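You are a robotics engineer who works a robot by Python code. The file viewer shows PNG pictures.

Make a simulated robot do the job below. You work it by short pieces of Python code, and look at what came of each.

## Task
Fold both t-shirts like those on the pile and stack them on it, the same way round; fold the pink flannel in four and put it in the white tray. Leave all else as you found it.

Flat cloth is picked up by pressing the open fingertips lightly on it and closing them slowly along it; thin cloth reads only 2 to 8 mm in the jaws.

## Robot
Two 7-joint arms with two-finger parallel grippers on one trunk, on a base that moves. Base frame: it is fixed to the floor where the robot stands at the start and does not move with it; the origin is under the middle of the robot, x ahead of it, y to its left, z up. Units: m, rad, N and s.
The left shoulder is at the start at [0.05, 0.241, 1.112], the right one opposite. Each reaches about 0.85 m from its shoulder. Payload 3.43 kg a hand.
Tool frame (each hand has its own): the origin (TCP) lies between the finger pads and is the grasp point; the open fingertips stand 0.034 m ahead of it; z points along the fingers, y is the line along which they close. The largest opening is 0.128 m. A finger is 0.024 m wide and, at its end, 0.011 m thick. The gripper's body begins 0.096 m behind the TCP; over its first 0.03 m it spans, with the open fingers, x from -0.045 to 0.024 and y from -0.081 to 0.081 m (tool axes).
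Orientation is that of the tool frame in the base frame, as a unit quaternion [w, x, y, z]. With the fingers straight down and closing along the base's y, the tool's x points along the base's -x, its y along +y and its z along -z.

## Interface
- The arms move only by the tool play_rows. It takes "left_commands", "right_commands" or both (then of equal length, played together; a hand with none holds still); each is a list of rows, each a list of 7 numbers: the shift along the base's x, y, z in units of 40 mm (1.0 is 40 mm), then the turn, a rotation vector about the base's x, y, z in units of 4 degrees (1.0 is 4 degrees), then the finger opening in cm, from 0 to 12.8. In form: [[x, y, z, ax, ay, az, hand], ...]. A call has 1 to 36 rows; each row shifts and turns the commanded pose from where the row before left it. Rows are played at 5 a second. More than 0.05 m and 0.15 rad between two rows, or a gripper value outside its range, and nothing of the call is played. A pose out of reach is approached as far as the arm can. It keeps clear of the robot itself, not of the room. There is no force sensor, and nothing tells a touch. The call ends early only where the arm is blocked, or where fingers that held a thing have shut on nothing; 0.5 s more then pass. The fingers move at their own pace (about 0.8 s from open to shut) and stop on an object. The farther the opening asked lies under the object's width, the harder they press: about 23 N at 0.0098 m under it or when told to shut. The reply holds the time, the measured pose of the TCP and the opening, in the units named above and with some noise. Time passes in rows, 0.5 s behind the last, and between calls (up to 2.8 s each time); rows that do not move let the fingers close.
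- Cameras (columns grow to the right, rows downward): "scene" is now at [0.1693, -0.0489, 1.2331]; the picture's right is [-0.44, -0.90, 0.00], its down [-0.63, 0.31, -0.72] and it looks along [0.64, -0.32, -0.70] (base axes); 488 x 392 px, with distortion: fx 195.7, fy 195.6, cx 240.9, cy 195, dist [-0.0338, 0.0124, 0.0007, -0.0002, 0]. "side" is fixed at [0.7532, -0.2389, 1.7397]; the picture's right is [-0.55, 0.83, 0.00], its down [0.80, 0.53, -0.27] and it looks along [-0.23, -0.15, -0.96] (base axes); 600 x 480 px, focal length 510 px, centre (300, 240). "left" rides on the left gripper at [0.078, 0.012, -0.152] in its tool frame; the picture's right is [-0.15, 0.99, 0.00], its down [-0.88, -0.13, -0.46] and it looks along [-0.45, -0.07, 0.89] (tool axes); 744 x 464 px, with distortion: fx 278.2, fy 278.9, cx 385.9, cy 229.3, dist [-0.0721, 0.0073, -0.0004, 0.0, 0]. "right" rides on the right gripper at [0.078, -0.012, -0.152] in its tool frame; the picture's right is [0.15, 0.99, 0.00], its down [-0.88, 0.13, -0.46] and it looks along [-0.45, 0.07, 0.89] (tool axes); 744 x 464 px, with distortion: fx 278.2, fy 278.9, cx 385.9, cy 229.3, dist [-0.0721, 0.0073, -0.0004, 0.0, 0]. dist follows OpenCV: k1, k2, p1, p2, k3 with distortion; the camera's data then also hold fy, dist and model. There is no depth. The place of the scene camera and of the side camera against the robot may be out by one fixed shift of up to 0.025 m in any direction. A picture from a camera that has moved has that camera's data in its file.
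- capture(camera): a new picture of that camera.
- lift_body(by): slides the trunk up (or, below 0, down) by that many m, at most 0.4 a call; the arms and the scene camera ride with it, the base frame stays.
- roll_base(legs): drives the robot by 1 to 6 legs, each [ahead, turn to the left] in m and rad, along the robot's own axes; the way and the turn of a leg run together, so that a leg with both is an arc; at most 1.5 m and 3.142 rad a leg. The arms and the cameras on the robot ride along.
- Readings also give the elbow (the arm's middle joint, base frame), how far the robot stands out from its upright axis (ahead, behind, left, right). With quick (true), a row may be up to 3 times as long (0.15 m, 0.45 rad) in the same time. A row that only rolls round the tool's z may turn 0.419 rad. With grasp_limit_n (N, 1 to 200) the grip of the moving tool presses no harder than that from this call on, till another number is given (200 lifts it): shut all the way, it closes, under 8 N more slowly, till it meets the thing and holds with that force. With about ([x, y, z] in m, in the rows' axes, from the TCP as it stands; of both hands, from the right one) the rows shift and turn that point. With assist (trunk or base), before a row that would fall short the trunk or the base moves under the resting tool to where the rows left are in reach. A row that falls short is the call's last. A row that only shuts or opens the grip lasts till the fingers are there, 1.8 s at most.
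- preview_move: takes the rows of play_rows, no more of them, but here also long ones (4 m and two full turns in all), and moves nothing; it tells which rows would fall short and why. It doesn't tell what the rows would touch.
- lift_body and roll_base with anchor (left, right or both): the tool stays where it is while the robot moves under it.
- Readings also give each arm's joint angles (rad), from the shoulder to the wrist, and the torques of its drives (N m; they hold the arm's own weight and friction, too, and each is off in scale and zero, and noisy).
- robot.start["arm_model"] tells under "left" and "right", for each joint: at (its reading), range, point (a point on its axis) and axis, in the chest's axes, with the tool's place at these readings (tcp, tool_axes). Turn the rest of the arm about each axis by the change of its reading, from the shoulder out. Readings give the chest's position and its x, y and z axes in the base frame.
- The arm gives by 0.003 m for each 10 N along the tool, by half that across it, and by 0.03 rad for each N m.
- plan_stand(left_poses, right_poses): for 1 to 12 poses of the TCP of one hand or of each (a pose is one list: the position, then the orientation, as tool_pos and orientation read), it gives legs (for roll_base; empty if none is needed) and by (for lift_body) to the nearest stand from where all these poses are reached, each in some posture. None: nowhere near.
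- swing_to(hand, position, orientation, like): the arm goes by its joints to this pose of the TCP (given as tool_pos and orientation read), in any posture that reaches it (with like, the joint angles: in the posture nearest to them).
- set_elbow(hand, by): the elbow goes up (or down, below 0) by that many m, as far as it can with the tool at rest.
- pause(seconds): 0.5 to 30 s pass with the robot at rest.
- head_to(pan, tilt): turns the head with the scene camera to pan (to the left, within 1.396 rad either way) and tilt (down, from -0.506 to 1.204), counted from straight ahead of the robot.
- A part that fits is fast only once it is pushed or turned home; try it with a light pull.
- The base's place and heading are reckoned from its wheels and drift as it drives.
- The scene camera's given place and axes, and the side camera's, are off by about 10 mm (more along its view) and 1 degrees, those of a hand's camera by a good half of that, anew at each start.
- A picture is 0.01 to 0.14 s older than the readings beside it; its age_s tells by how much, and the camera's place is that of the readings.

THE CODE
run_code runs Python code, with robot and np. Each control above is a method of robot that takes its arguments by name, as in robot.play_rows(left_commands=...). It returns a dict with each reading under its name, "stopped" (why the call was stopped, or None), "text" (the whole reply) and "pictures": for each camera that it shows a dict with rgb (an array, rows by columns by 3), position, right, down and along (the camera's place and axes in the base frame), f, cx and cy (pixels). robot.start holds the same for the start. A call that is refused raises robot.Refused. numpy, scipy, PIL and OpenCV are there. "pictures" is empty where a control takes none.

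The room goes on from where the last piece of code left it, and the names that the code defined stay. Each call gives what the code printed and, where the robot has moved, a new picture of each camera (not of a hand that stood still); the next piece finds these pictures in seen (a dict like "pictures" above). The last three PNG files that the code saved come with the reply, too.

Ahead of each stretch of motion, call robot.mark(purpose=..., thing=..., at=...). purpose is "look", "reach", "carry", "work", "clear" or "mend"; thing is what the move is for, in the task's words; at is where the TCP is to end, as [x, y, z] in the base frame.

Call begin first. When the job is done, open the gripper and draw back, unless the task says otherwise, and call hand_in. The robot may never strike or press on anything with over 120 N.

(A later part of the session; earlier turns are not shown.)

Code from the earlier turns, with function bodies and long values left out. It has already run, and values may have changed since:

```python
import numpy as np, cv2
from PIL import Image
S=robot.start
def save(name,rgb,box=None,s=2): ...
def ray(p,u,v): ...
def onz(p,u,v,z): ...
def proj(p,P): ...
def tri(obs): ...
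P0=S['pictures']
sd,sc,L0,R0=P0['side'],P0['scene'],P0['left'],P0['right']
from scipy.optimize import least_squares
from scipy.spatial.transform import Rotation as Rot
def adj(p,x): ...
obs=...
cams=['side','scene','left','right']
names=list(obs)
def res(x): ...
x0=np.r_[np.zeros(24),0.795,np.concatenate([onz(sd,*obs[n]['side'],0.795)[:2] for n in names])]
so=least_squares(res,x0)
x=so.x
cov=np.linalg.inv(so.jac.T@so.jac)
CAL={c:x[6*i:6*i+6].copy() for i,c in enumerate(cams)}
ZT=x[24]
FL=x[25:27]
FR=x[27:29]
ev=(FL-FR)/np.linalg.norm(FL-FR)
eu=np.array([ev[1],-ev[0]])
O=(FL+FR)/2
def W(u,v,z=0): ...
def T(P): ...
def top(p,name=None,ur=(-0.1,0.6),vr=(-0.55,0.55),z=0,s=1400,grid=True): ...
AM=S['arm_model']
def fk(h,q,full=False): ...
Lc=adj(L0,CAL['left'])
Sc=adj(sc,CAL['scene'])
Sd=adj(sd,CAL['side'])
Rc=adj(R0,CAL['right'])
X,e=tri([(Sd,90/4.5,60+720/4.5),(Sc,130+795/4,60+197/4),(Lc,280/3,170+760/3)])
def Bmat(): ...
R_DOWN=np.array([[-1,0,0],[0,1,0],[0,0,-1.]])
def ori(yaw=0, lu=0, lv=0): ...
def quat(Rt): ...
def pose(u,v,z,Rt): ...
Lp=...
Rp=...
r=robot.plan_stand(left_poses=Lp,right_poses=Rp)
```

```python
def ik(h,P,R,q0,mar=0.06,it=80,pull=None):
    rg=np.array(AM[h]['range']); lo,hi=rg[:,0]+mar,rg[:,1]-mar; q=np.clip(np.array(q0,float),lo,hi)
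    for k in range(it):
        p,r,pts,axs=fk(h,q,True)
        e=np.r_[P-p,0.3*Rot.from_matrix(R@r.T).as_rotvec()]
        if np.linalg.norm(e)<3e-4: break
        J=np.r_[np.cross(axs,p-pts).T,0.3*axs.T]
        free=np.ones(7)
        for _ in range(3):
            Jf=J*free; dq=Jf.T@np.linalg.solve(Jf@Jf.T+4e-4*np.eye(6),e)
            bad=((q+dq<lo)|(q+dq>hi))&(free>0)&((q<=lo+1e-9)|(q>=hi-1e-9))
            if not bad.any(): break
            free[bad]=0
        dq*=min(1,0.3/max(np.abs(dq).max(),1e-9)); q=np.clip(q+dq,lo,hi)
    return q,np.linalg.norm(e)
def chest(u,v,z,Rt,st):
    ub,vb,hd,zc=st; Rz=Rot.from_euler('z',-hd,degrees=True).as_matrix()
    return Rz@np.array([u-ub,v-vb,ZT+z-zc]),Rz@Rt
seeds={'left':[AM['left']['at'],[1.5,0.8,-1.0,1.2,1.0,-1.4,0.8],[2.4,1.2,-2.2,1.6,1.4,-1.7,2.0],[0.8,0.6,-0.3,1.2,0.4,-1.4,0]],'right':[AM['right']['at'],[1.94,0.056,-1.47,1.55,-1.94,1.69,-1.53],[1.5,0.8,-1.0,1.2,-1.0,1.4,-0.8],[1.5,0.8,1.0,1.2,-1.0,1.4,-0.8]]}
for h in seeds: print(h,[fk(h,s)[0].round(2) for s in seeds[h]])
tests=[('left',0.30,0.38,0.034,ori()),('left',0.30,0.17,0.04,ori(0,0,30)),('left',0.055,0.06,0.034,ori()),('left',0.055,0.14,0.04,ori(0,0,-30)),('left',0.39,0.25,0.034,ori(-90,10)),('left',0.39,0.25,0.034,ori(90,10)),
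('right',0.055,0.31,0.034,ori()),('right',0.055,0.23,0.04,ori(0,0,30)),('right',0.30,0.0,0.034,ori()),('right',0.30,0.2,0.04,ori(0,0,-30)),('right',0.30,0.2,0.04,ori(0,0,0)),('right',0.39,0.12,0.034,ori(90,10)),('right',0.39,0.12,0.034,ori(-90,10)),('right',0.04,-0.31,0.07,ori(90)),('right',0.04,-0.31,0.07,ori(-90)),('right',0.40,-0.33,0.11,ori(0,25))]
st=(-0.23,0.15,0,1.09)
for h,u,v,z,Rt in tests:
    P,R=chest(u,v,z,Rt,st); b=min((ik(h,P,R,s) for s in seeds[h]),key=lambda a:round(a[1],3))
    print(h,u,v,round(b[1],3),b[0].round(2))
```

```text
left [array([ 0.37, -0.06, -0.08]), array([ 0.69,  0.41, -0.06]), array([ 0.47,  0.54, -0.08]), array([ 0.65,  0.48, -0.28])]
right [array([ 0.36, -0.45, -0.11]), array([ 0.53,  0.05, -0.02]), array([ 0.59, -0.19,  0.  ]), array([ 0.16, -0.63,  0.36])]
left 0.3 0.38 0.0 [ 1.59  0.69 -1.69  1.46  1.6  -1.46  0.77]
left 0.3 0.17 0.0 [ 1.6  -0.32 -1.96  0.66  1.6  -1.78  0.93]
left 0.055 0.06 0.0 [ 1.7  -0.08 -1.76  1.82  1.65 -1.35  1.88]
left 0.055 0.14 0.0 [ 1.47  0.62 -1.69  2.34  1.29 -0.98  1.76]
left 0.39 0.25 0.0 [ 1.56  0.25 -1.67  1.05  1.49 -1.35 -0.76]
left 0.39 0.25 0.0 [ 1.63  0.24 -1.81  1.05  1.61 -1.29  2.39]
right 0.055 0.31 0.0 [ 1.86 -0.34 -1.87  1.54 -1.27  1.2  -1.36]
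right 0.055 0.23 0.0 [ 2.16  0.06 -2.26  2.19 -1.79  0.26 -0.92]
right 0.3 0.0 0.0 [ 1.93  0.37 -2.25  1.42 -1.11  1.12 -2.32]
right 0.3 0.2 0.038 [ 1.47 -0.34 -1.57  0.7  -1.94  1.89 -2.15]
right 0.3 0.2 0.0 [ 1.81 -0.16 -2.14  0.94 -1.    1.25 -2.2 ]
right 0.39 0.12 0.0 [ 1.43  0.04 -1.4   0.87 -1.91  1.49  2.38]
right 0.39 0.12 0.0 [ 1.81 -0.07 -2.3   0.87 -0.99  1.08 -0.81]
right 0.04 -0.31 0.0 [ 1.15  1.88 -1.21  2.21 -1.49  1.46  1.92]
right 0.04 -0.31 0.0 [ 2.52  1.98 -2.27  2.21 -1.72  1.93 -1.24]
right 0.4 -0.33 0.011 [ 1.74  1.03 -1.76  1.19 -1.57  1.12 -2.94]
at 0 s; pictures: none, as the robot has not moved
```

```python
print('other legs',onz(Sd,423,44,0),onz(Sd,459,10,0))
def simlegs(legs,p,h):
    p=np.array(p,float)
    for d,a in legs:
        c=d*(np.sinc(a/2/np.pi)); p=p+c*np.array([np.cos(h+a/2),np.sin(h+a/2)]); h+=a
    return p,h
tg=W(-0.23,0.17)[:2]; hT=np.arctan2(eu[1],eu[0])
def mk(x): return [[0.05,x[0]],[x[1],0],[0.05,hT+0.001-x[0]]]
s=least_squares(lambda x: simlegs(mk(x),[0.0043,0],-0.001)[0]-tg,[-0.6,0.2]); legs=[[float(a) for a in l] for l in mk(s.x)]; print(legs,tg)
robot.mark(purpose='reach',thing='orange t-shirt',at=[float(a) for a in W(0.138,0.113,0.243)])
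r=robot.roll_base(legs=legs); print(r['text'])
r=robot.head_to(pan=0.0,tilt=0.85); print(r['text'])
```

```text
other legs [-0.59655861 -0.53318993  0.        ] [-0.81675724 -0.49022571  0.        ]
[[0.05, -0.6350600946134471], [0.2114221959669132, 0.0], [0.05, 0.4424748968943538]] [ 0.2664549  -0.16097539]
time_s: 4.9
left_tool_pos: [0.6133, -0.2911, 1.0337]
left_orientation: [-0.001, 0.098, 0.995, 0.0]
left_width: 0.128
left_joint angles: [1.939, 0.056, -1.47, 1.55, 1.941, -1.693, 1.536]
left_joint torques: [8.67, 2.8, 5.13, -1.76, 0.06, -0.24, 0.04]
left_elbow: [0.643, 0.005, 1.226]
right_tool_pos: [0.5325, -0.6762, 1.0041]
right_orientation: [0.0, 0.098, 0.995, -0.001]
right_width: 0.128
right_joint angles: [2.649, 1.424, -2.33, 1.854, -1.353, 1.833, -2.74]
right_joint torques: [6.38, -9.62, 5.46, -1.64, -0.11, 0.02, -0.08]
right_elbow: [0.246, -0.716, 1.158]
trunk travel left (down, up): [-0.283, 0.118]
robot x, y, heading: [0.2657, -0.1672, -0.194]
stands out: [0.42, 0.28, 0.3, 0.61]
chest position: [0.2639, -0.163, 1.1123]
chest axes: [[0.9808, -0.195, -0.0002], [0.195, 0.9808, -0.0003], [0.0003, 0.0002, 1.0]]
head pan, tilt: [-0.457, 0.771]
time_s: 6.2
left_tool_pos: [0.6134, -0.2911, 1.0339]
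left_orientation: [-0.001, 0.098, 0.995, 0.0]
left_width: 0.128
left_joint angles: [1.939, 0.056, -1.47, 1.55, 1.941, -1.693, 1.536]
left_joint torques: [8.16, 2.44, 5.11, -1.97, 0.02, -0.24, 0.1]
left_elbow: [0.643, 0.005, 1.226]
right_tool_pos: [0.5326, -0.6763, 1.004]
right_orientation: [0.0, 0.098, 0.995, 0.0]
right_width: 0.128
right_joint angles: [2.649, 1.424, -2.33, 1.854, -1.353, 1.833, -2.74]
right_joint torques: [6.03, -10.13, 5.21, -1.47, -0.09, 0.05, -0.1]
right_elbow: [0.246, -0.716, 1.158]
trunk travel left (down, up): [-0.283, 0.118]
robot x, y, heading: [0.2658, -0.1673, -0.194]
stands out: [0.42, 0.28, 0.3, 0.61]
chest position: [0.2638, -0.1633, 1.1123]
chest axes: [[0.9809, -0.1947, 0.0], [0.1947, 0.9809, 0.0], [0.0, 0.0, 1.0]]
head pan, tilt: [-0.002, 0.852]
at 6 s; pictures: scene, right, left, side
```

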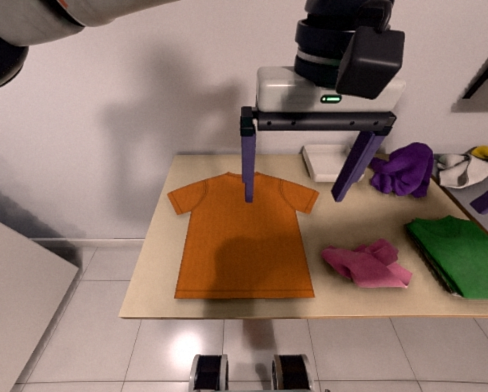

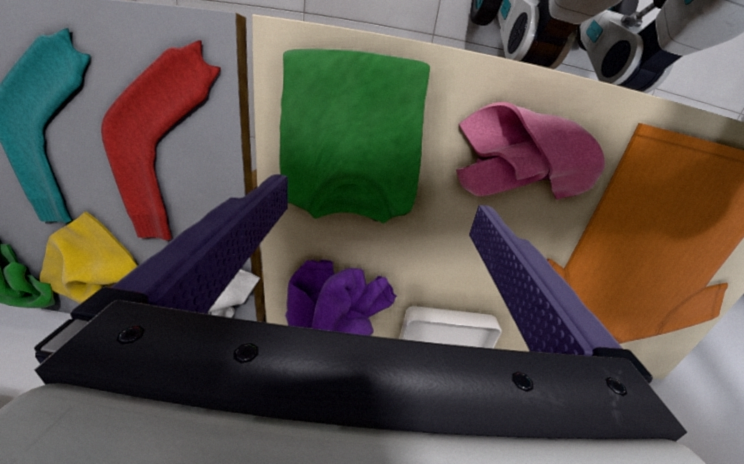

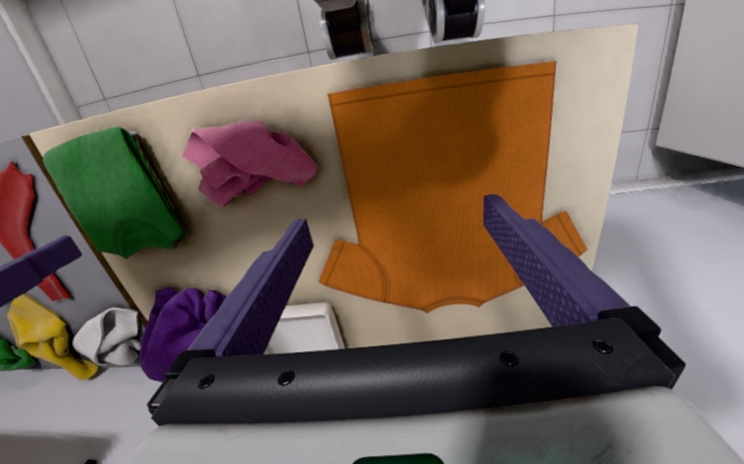

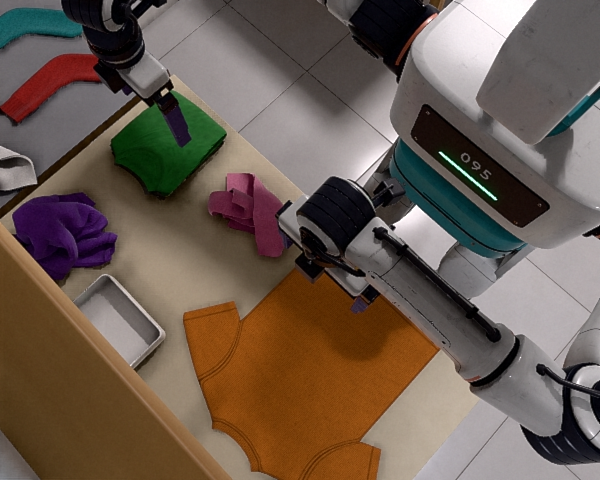

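```python
P1=dict(seen); last=r
save('a.png',P1['left']['rgb'],(300,10,660,330),s=4)
save('b.png',P1['scene']['rgb'],(110,140,488,330),s=4)
save('c.png',P1['right']['rgb'],(230,0,744,360),s=3)
```

```text
at 6 s; pictures: a.png, b.png, c.png
```

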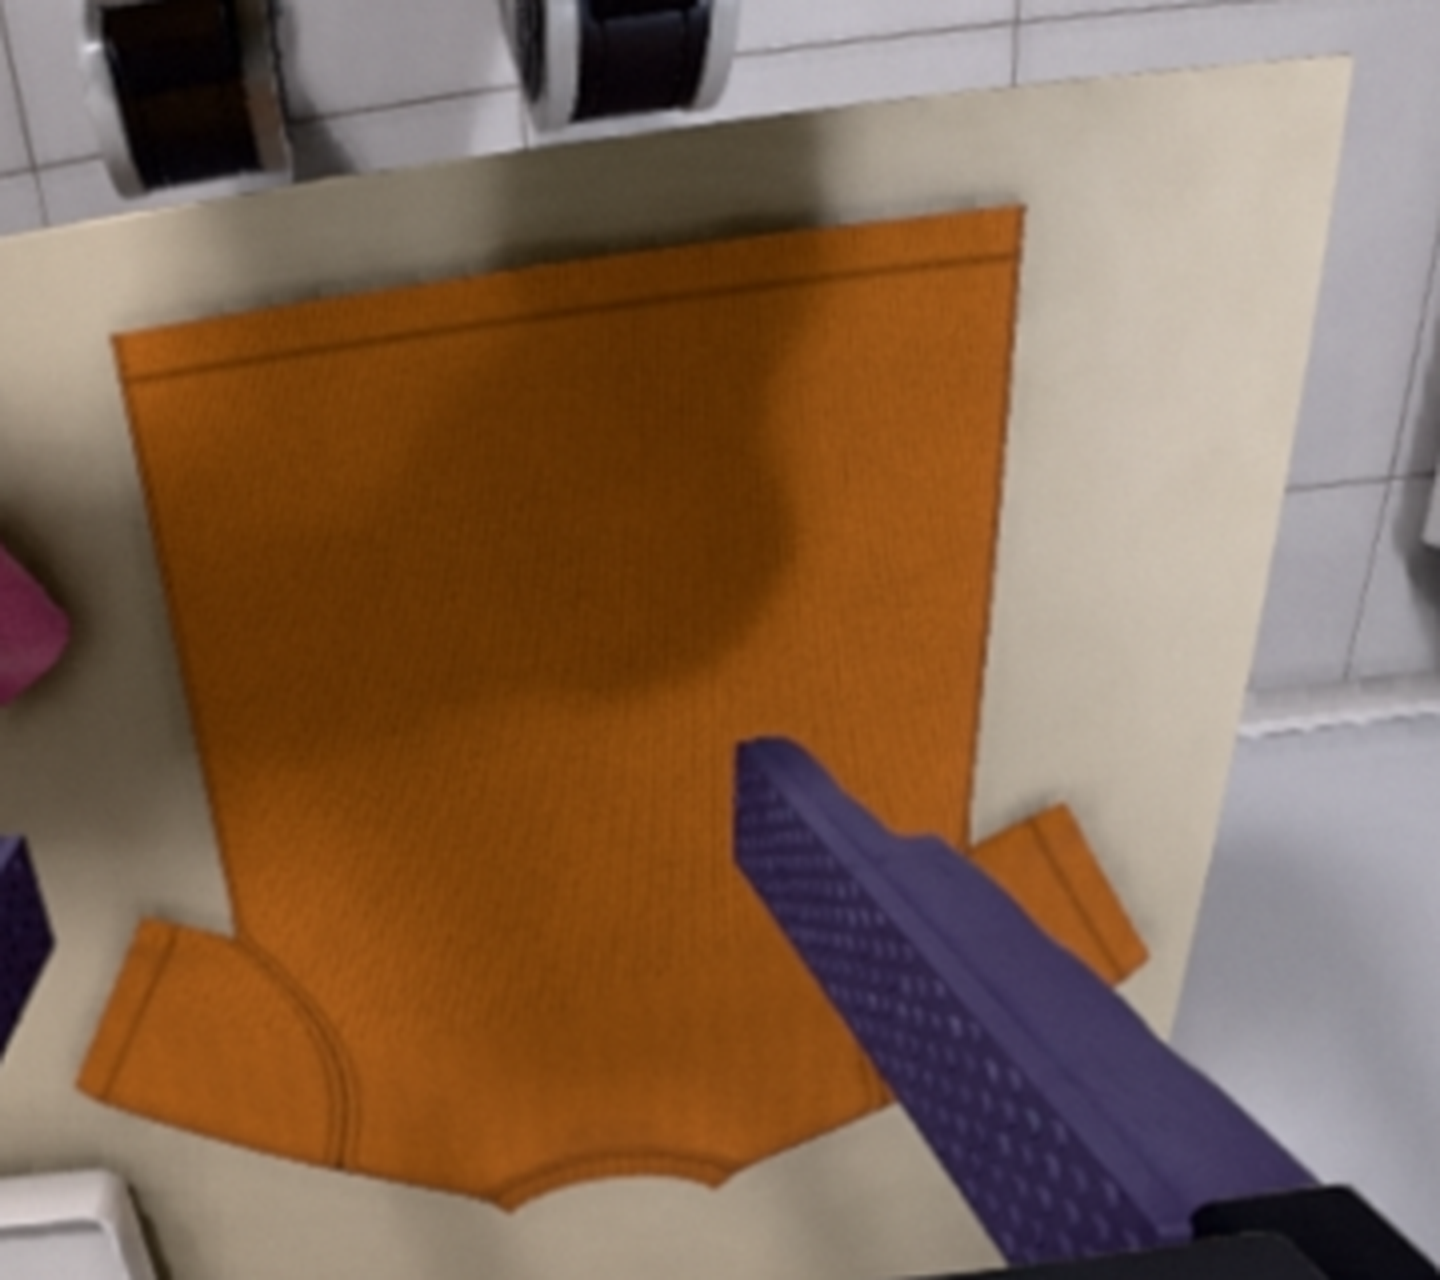

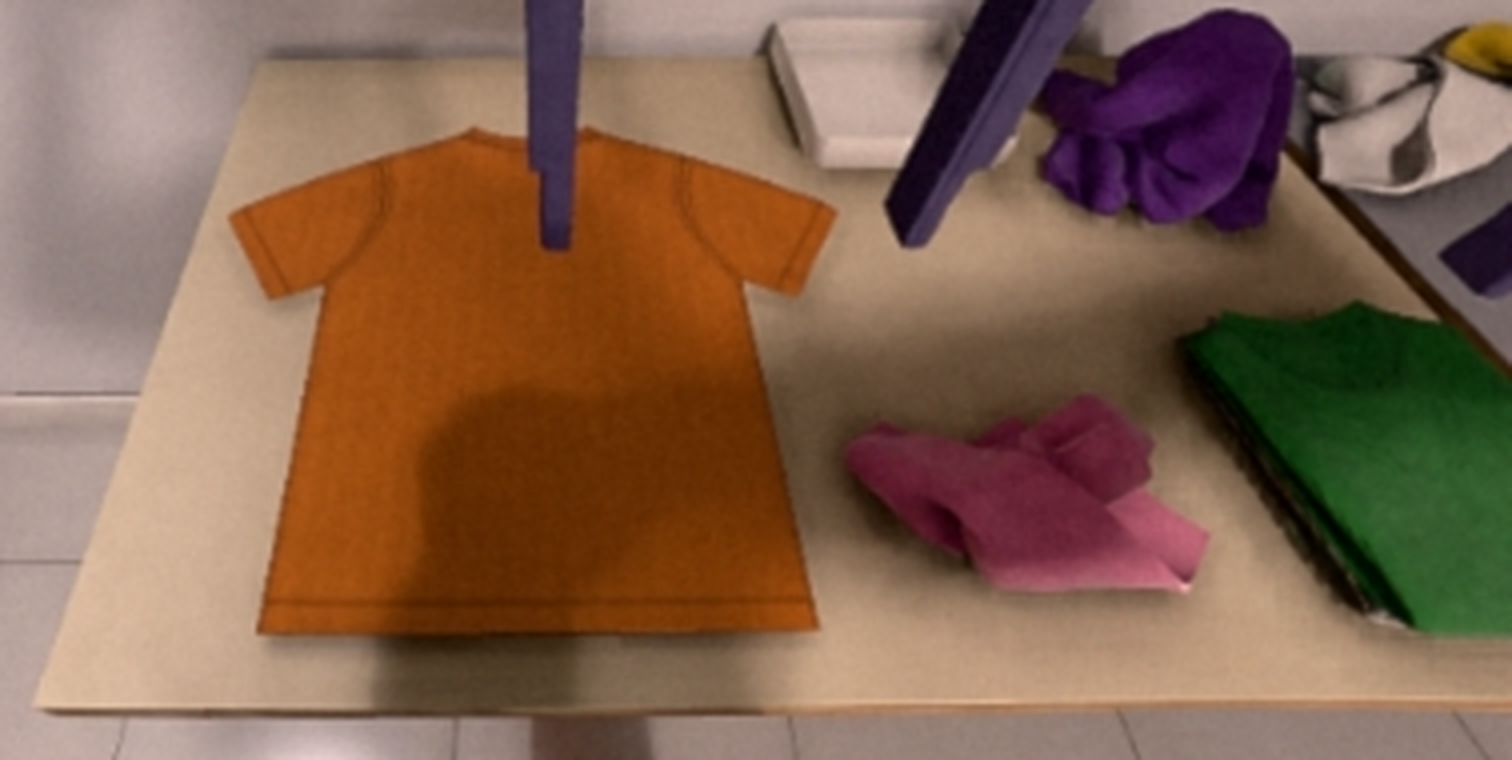

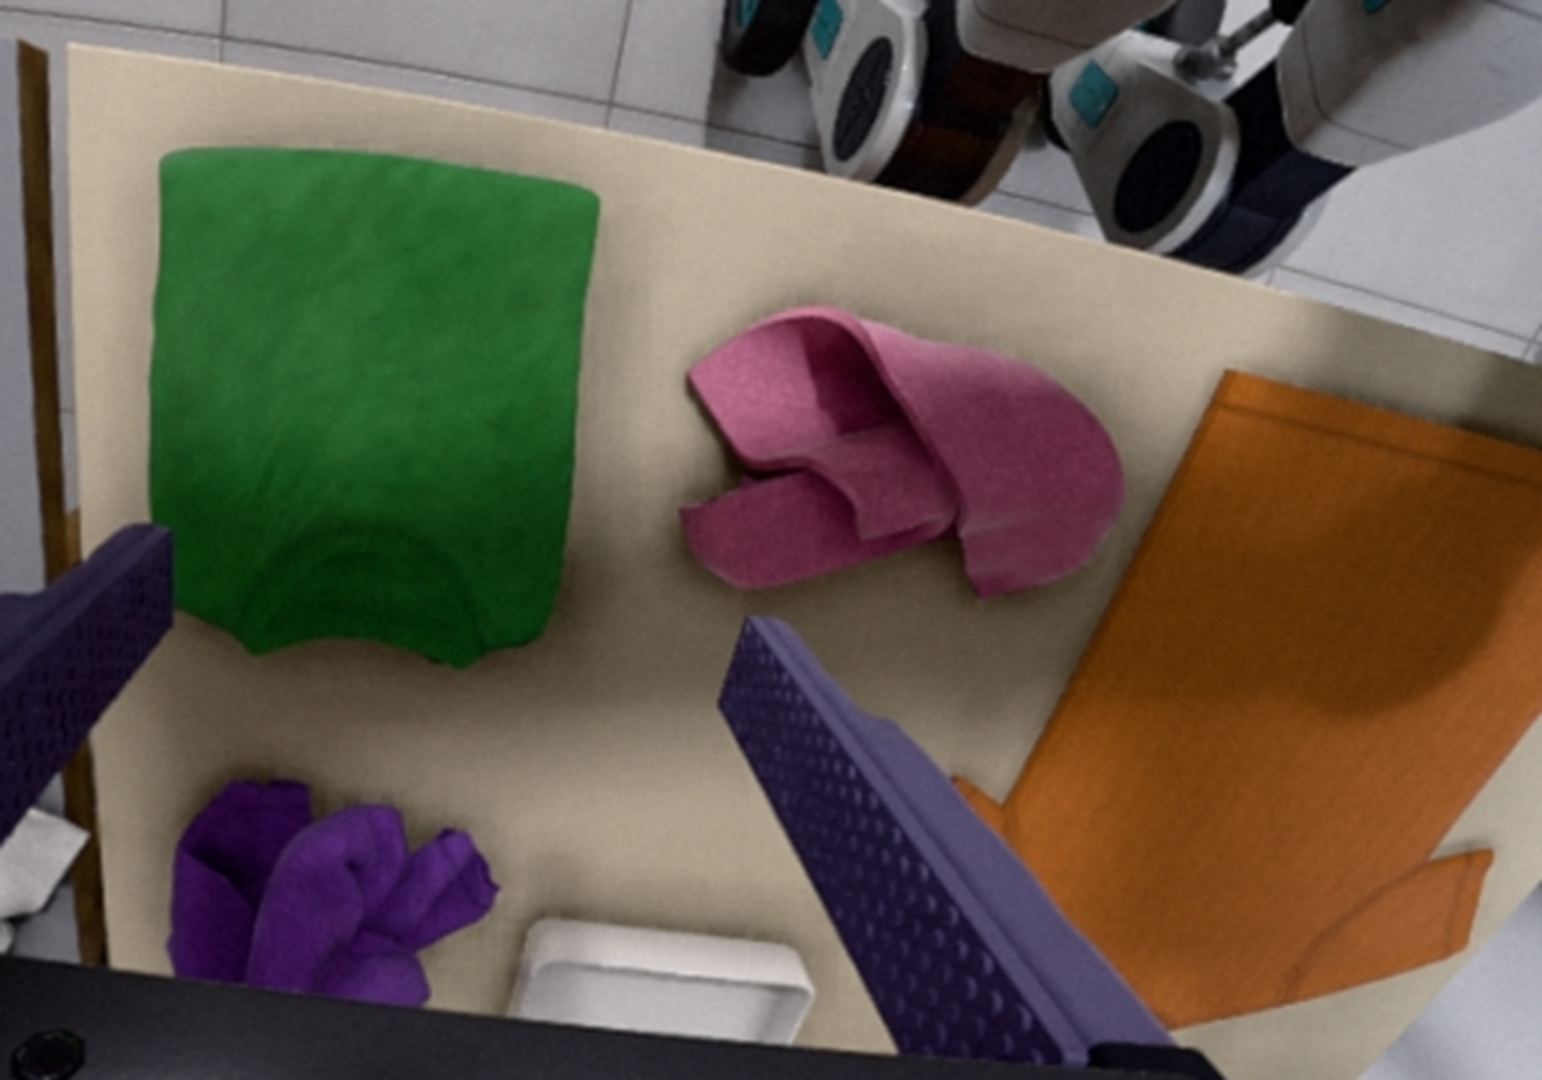

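```python
def adj2(p,x):
    M=np.array([p['right'],p['down'],p['along']]).T
    q=dict(p); q['position']=np.array(p['position'])+M@x[:3]
    M2=M@Rot.from_rotvec(x[3:6]).as_matrix()
    q['right'],q['down'],q['along']=M2.T
    return q
def drift(p,d):
    R=Rot.from_euler('z',d[2]).as_matrix(); q=dict(p)
    q['position']=R@np.array(p['position'])+np.r_[d[:2],0]
    for k in('right','down','along'): q[k]=R@np.array(p[k])
    return q
la=lambda x,y:(300+x/4,10+y/4); sb=lambda x,y:(110+x/4,140+y/4); rc=lambda x,y:(230+x/3,y/3)
obs1={'FL':{'left':la(1353,55),'scene':sb(35,707)},'FR':{'right':rc(68,43)},
'hL':{'left':la(1026,205),'scene':sb(257,634)},'hR':{'left':la(111,335),'scene':sb(819,629),'right':rc(1226,369)},
'slR':{'left':la(145,918),'scene':sb(798,296),'right':rc(953,775)},'slR2':{'left':la(76,1086),'scene':sb(838,212)},
'slL':{'left':la(1066,803),'scene':sb(271,300),'right':rc(1495,849)},'apL':{'left':la(972,848),'scene':sb(324,286),'right':rc(1428,860)},
'slL2':{'left':la(1150,959),'scene':sb(229,217),'right':rc(1467,947)},'apR':{'left':la(235,935),'scene':sb(743,281),'right':rc(1003,803)},
'cL':{'left':la(718,1190),'scene':sb(474,126)},'cR':{'left':la(511,1214)}}
obs.update({'slL2':{'scene':(130+131/4,60+433/4)},'apR':{'side':(607/2.5,797/2.5)},'cL':{'side':(628/2.5,1178/2.5)},'cR':{'side':(531/2.5,1073/2.5)}})
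names=list(obs)
def toolM(rd,h):
    q=rd[h+'_orientation']; return np.array(rd[h+'_tool_pos']),Rot.from_quat([q[1],q[2],q[3],q[0]]).as_matrix()
pl,Rl=toolM(last,'left'); pr,Rr=toolM(last,'right')
tipobs=[('left',pl+Rl@[0.012,0.064,0.034],la(736,742)),('left',pl+Rl@[-0.012,0.064,0.034],la(734,858)),('left',pl+Rl@[0.012,-0.064,0.034],la(23,837)),('left',pl+Rl@[-0.012,-0.064,0.034],la(55,943)),
('right',pr+Rr@[0.012,0.064,0.034],rc(746,617)),('right',pr+Rr@[-0.012,0.064,0.034],rc(718,705)),('right',pr+Rr@[0.012,-0.064,0.034],rc(174,529)),('right',pr+Rr@[-0.012,-0.064,0.034],rc(173,625)),
('scene',pl+Rl@[0.012,0.0695,0.034],sb(556,251)),('scene',pl+Rl@[0.012,-0.0695,0.034],sb(912,247))]
for c,X,uv in tipobs: print(c,proj(P1[c],X)[0].round(1)+0.5,uv)
def camf(p,c,x):
    i=cams.index(c); q=adj2(p,x[6*i:6*i+6])
    return q
def res(x):
    r=[]; z=x[24]; d=x[25:28]
    for i,c in enumerate(cams):
        sp,sr=(0.015,0.017) if i<2 else (0.005,0.01)
        r+=list(x[6*i:6*i+3]/sp)+list(x[6*i+3:6*i+6]/sr)
    r+=list(d/[0.01,0.01,0.02])
    for j,n in enumerate(names):
        X=np.r_[x[28+2*j:30+2*j],z+(0 if n[0]=='F' else 0.002)]
        for c,uv in obs[n].items():
            p=camf(P0[c],c,x); p=drift(p,d)
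            r+=list((proj(p,X)[0]+0.5-np.array(uv))/(0.7 if c!='scene' else 1.5))
        for c,uv in obs1[n].items(): r+=list((proj(camf(P1[c],c,x),X)[0]+0.5-np.array(uv))/0.5)
    for c,X,uv in tipobs: r+=list((proj(camf(P1[c],c,x),X)[0]+0.5-np.array(uv))/1.0)
    return np.array(r)
x0=np.r_[np.zeros(24),0.793,0,0,0,np.concatenate([onz(P1[list(obs1[n])[0]],*list(obs1[n].values())[0],0.793)[:2] for n in names])]
so=least_squares(res,x0); x=so.x; XC=x.copy()
print(x[:24].reshape(4,6).round(4),x[24:28]); print(np.abs(so.fun[27:]).max(),np.sqrt(np.mean(so.fun[27:]**2)),so.fun[-20:].round(1))
cov=np.linalg.inv(so.jac.T@so.jac); print('sd z',cov[24,24]**.5)
ZT=x[24]; FL=x[28:30];FR=x[30:32]; ev=(FL-FR)/np.linalg.norm(FL-FR); eu=np.array([ev[1],-ev[0]]); O=(FL+FR)/2
print(np.linalg.norm(FL-FR),np.degrees(np.arctan2(eu[1],eu[0])),O)
for j,n in enumerate(names): print(n,T(np.r_[x[28+2*j:30+2*j],ZT]).round(4))
def C(c,p=None):
    p=p if p is not None else seen[c]
    q=camf(p,c,XC)
    return drift(q,XC[25:28]) if c=='side' else q
print('base',T(last['chest position']))
```

```text
left [475.6 183.3] (484.0, 195.5)
left [475.7 214.6] (483.5, 224.5)
left [297.2 208.1] (305.75, 219.25)
left [306.2 237. ] (313.75, 245.75)
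right [474.7 205.1] (478.66666666666663, 205.66666666666666)
right [465.7 234.1] (469.33333333333337, 235.0)
right [296.3 179.8] (288.0, 176.33333333333334)
right [296.2 211.3] (287.6666666666667, 208.33333333333334)
scene [233.  203.5] (249.0, 202.75)
scene [326.7 203.4] (338.0, 201.75)
[[ 0.0003  0.0157 -0.0095 -0.0031  0.0001  0.    ]
 [-0.0217 -0.0018 -0.0127 -0.0087 -0.0065  0.0066]
 [-0.004  -0.0062 -0.0008  0.0067 -0.009  -0.0086]
 [ 0.0022 -0.0018  0.0124 -0.0083 -0.0034 -0.0099]] [ 7.76496935e-01  1.21697284e-03  5.29053446e-04 -8.49342597e-03]
2.593682906383947 0.7138355009851093 [-0.1 -0.5  0.1  1.3 -0.  -1.3  0.4  0.6 -0.1 -1.  -0.9  0.4  0.3 -0.5
  0.7  1.1 -0.2 -0.2  0.6  0.2]
sd z 0.001163854522566549
0.8978543604042507 -11.233440342958264 [ 0.46317174 -0.3781248 ]
FL [0.     0.4489 0.    ]
FR [ 0.     -0.4489  0.    ]
hL [0.0347 0.3415 0.    ]
hR [0.0348 0.0409 0.    ]
slR [0.2519 0.0033 0.    ]
slR2 [ 0.333  -0.0472  0.    ]
slL [0.2509 0.3806 0.    ]
apL [0.2657 0.343  0.    ]
slL2 [0.3301 0.4298 0.    ]
apR [0.2645 0.0394 0.    ]
cL [0.4344 0.2415 0.    ]
cR [0.4351 0.1422 0.    ]
base [-0.23740145  0.17187013  0.33580306]
at 6 s; pictures: none, as the robot has not moved
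```

```python
from scipy.spatial.transform import Slerp
from scipy.interpolate import PchipInterpolator
TIP=0.034
CMD={}
def sync(rd,hands=('left','right')):
    for h in hands:
        p,R=toolM(rd,h); CMD[h]=dict(p=p,R=R,g=CMD.get(h,{}).get('g',rd[h+'_width']))
sync(last)
def tipnow(h):
    c=CMD[h]; return T(c['p']+TIP*c['R'][:,2]),Bmat().T@c['R'],c['g']
def build(h,wps,ns,smooth=True):
    # waypoints: (fingertip-centre [u,v,z], orientation in table axes or None, opening or None)
    p0,R0_,g0=tipnow(h); Ps=[p0];Rs=[R0_];Gs=[g0]
    for w in wps:
        w=tuple(w) if w is not None else (None,)
        w=w+(None,)*(3-len(w))
        Ps.append(np.array(w[0],float) if w[0] is not None else Ps[-1]); Rs.append(w[1] if w[1] is not None else Rs[-1]); Gs.append(w[2] if w[2] is not None else Gs[-1])
    t=np.r_[0,np.cumsum(ns)]; tt=np.arange(1,t[-1]+1)
    P=PchipInterpolator(t,np.array(Ps))(tt) if smooth and len(t)>2 else np.array([np.interp(tt,t,np.array(Ps)[:,i]) for i in range(3)]).T
    RR=Slerp(t,Rot.from_matrix(Rs))(tt).as_matrix(); G=np.interp(tt,t,Gs)
    rows=[];p=CMD[h]['p'];R=CMD[h]['R'];states=[]
    for a,b,g in zip(P,RR,G):
        Rb=Bmat()@b; pb=W(*a)-TIP*Rb[:,2]
        rows.append([float(k) for k in np.r_[(pb-p)/0.04,np.degrees(Rot.from_matrix(Rb@R.T).as_rotvec())/4,np.clip(g*100,0,12.8)]]); p,R=pb,Rb; states.append(dict(p=p,R=R,g=float(g)))
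    return rows,states
def report(rd):
    for h in('left','right'):
        p,R=toolM(rd,h); c=CMD[h]
        print(h,'tip',T(p+TIP*R[:,2]).round(4),'err',(Bmat().T@(p-c['p'])*1000).round(1),'rot',np.degrees(Rot.from_matrix(R@c['R'].T).magnitude()).round(1),'w',rd[h+'_width'],'q',np.round(rd[h+'_joint angles'],2),'tq',np.round(rd[h+'_joint torques'],1),'elb',T(rd[h+'_elbow']).round(2))
    print('t',rd['time_s'],'stopped',rd['stopped'])
def go(ns,L=None,R=None,preview=False,smooth=True,quiet=False,**kw):
    global last
    args={};sts={}
    for h,w in(('left',L),('right',R)):
        if w is not None:
            assert len(w)==len(ns)
            args[h+'_commands'],sts[h]=build(h,w,ns,smooth)
            a=np.array(args[h+'_commands']); m1=np.linalg.norm(a[:,:3],axis=1).max()*0.04; m2=np.radians(np.linalg.norm(a[:,3:6],axis=1).max()*4)
            if preview or m1>0.05 or m2>0.15: print(h,'rows',len(a),'max step',round(m1,3),round(m2,3))
    if preview:
        r=robot.preview_move(**args); print(r['text']); return sts
    r=robot.play_rows(**args,**kw); last=r
    for h in sts: CMD[h]=sts[h][-1]
    if r['stopped'] or 'short' in r['text']:
        print(r['text'])
    if not quiet: report(r)
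    return r
def mark(purpose,thing,p): robot.mark(purpose=purpose,thing=thing,at=[float(a) for a in W(p[0],p[1],p[2]+TIP)])
Sd=C('side',sd); Rc=C('right',P1['right']); Lc=C('left',P1['left']); Sc=C('scene',P1['scene'])
for n,a,b in [('FR',(775/4.5,60+137/4.5),rc(165,153)),('FL',(1020/4.5,60+330/4.5),rc(598,195)),('cL',(668/4.5,60+592/4.5),rc(466,668)),('cR',(517/4.5,60+462/4.5),rc(254,657)),('shL',(762/4.5,60+598/4.5),rc(541,635))]:
    X,e=tri([(Sd,a[0]-.5,a[1]-.5),(Rc,b[0]-.5,b[1]-.5)]); print(n,T(X).round(3),e)
top(Rc,'t0.png',ur=(-0.02,0.4),vr=(-0.47,0.05),z=0.033,s=2400)
go([9,5],L=[([0.075,0.068,0.08],ori(),0.05),([0.058,0.064,0.025],None,0.036)],R=[([0.28,-0.03,0.09],ori(),0.05),([0.305,0.005,0.025],None,0.04)],preview=True);
```

```text
FR [ 0.035 -0.403  0.027] [0.0015, 0.0015]
FL [ 0.026 -0.248  0.033] [0.0006, 0.0006]
cL [ 0.218 -0.266  0.03 ] [0.0015, 0.0015]
cR [ 0.226 -0.36   0.033] [0.0002, 0.0002]
shL [ 0.193 -0.235  0.034] [0.0009, 0.0009]
left rows 14 max step 0.022 0.0
right rows 14 max step 0.048 0.0
every row is in reach
at 6 s; pictures: scene, side, t0.png
```

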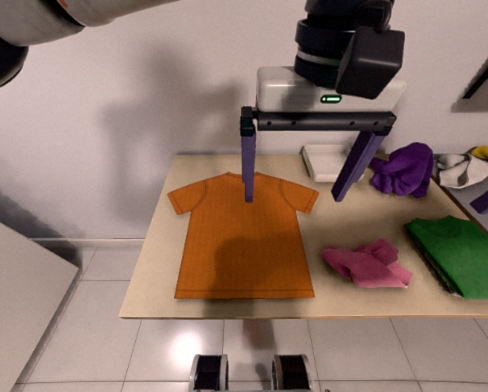

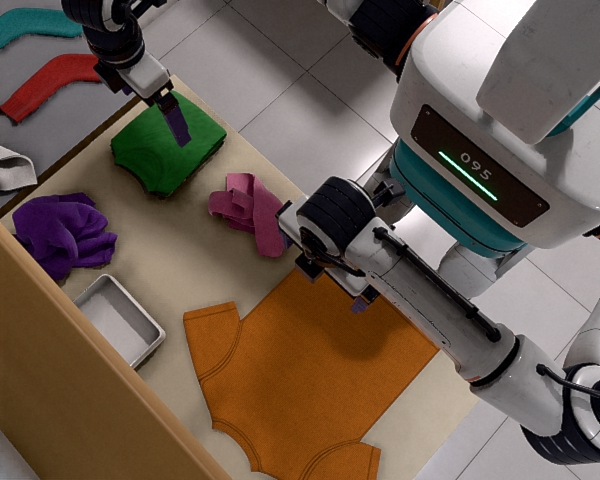

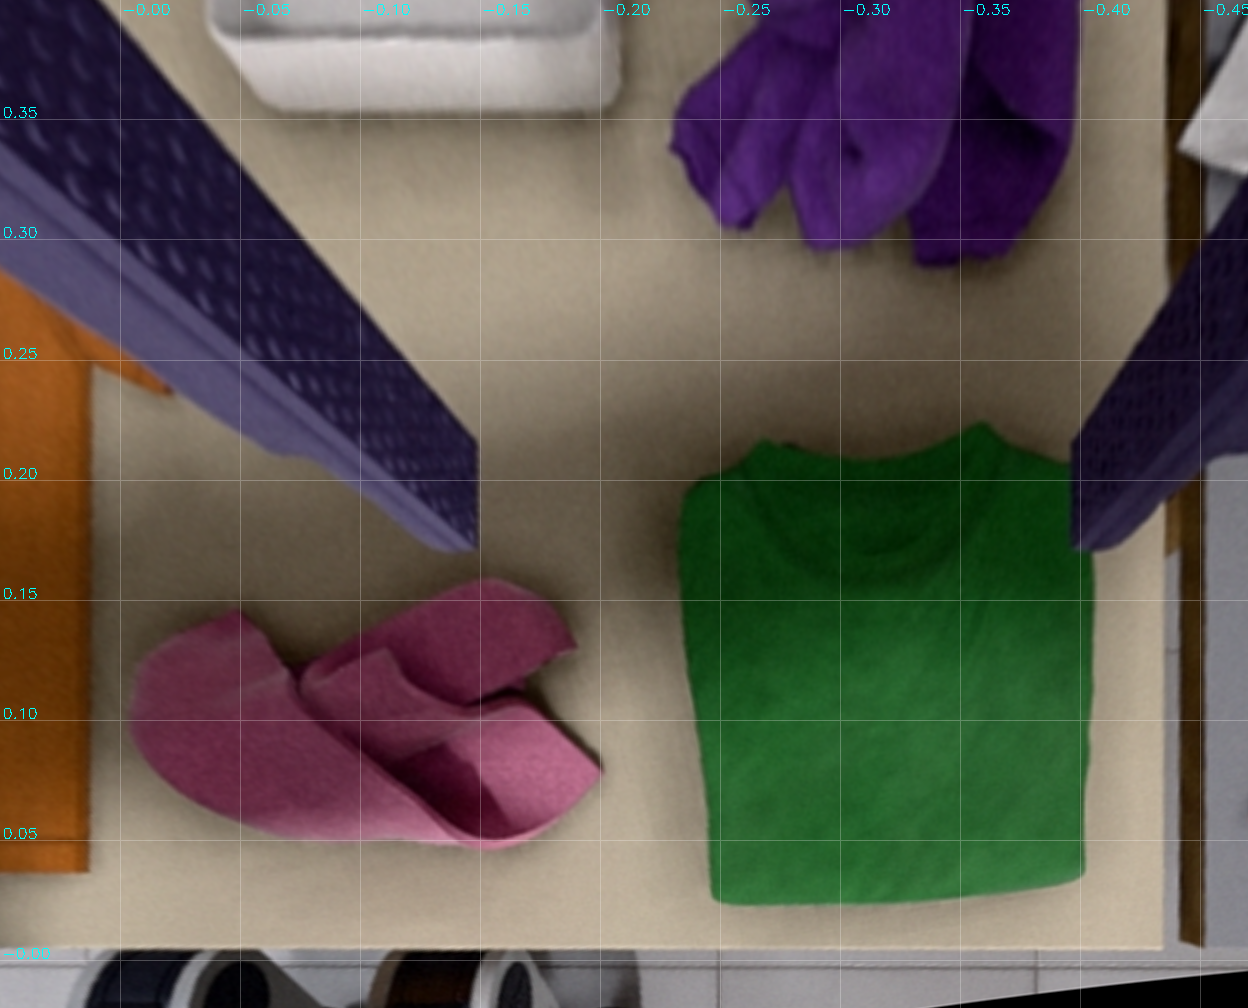

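```python
mark('reach','orange t-shirt, right sleeve and hem corner',[0.318,-0.01,0.0])
r=go([10,4],L=[([0.062,0.068,0.08],ori(),0.045),([0.053,0.065,0.025],None,0.036)],R=[([0.295,-0.035,0.08],ori(),0.05),([0.318,-0.010,0.025],None,0.04)])
def overlay(c,pts,name,box=None,s=2):
    p=C(c); im=cv2.resize(np.asarray(p['rgb']).astype(np.uint8),None,fx=s,fy=s,interpolation=cv2.INTER_CUBIC)
    for X in pts:
        uv=(proj(p,W(*X))[0]+0.5)*s
        if np.all(np.abs(uv)<5000): cv2.circle(im,(int(uv[0]),int(uv[1])),4,(0,255,0),1)
    if box: im=im[box[1]*s:box[3]*s,box[0]*s:box[2]*s]
    Image.fromarray(im).save(name)
lm=[np.r_[T(np.r_[XC[28+2*j:30+2*j],ZT])[:2],0.002] for j in range(len(names))]
overlay('left',lm,'a.png'); overlay('right',lm,'b.png')
```

```text
left tip [0.0528 0.0649 0.0246] err [-0.3 -0.1 -0.4] rot 0.2 w 0.0363 q [ 1.67 -0.14 -1.77  1.74  1.63 -1.34  1.86] tq [ 7.8  1.9  5.4 -0.4  0.1 -0.3  0. ] elb [0.12 0.35 0.36]
right tip [ 0.3178 -0.0102  0.0247] err [-0.3 -0.1 -0.3] rot 0.3 w 0.0391 q [ 1.8   0.45 -2.1   1.3  -1.25  1.22 -2.39] tq [14.8 -0.6  4.6 -2.4 -0.1  0.  -0.1] elb [ 0.09 -0.19  0.39]
t 9.7 stopped None
at 10 s; pictures: scene, right, left, side, a.png, b.png
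```

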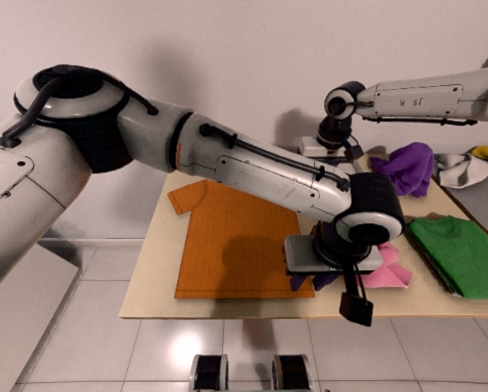

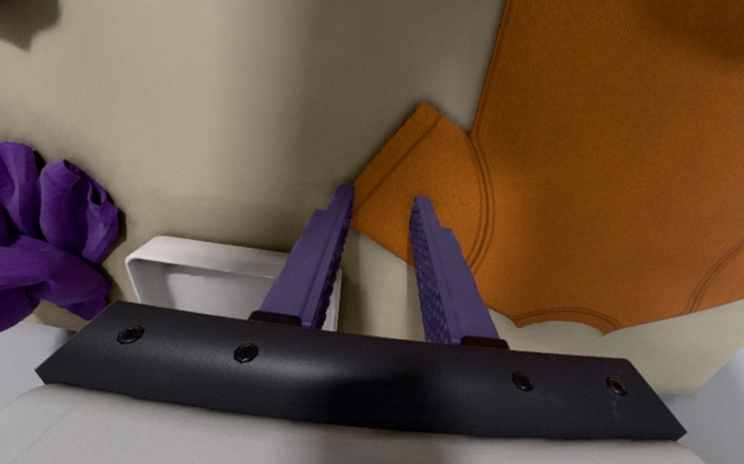

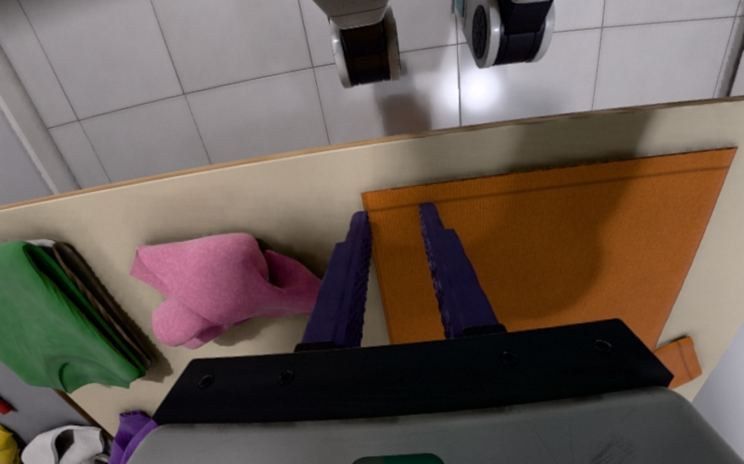

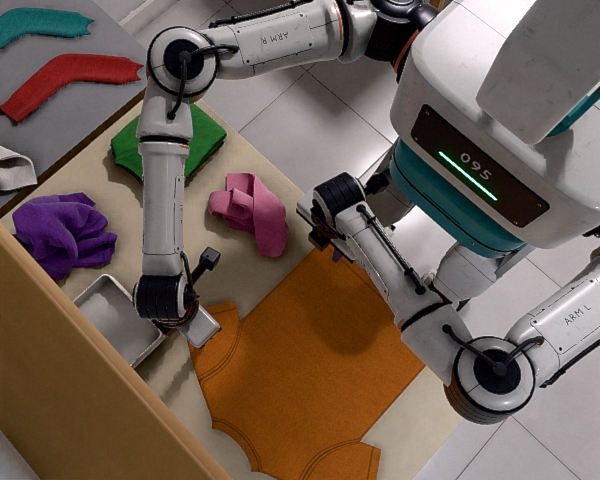

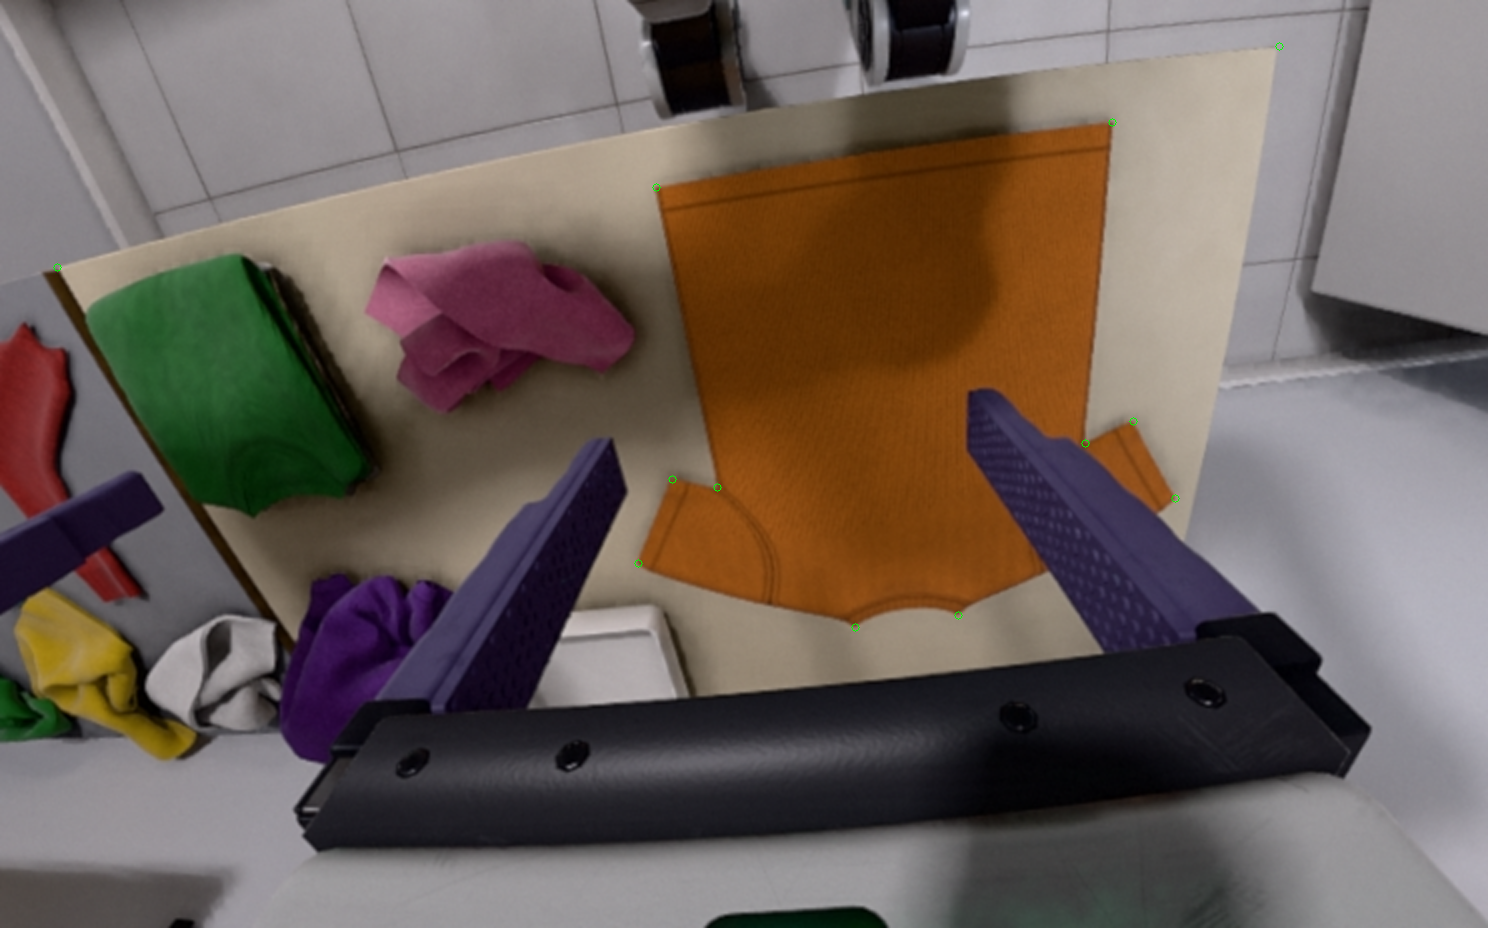

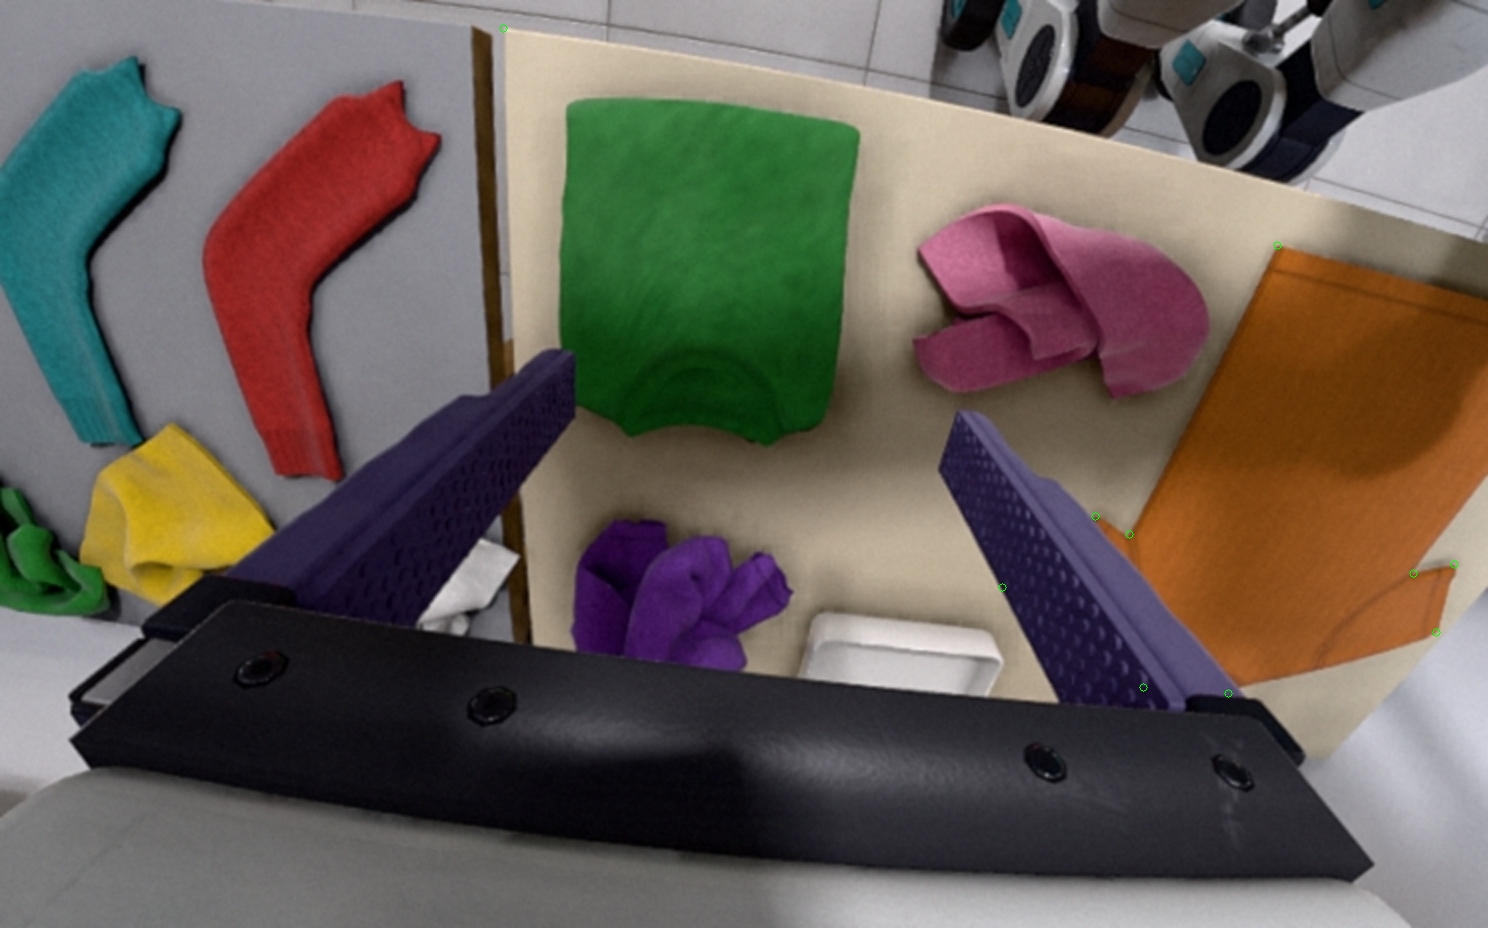

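```python
P2=dict(seen)
overlay('left',lm,'a.png',(300,120,744,400),3); overlay('right',lm,'b.png',(300,60,744,360),3)
```

```text
at 10 s; pictures: a.png, b.png
```

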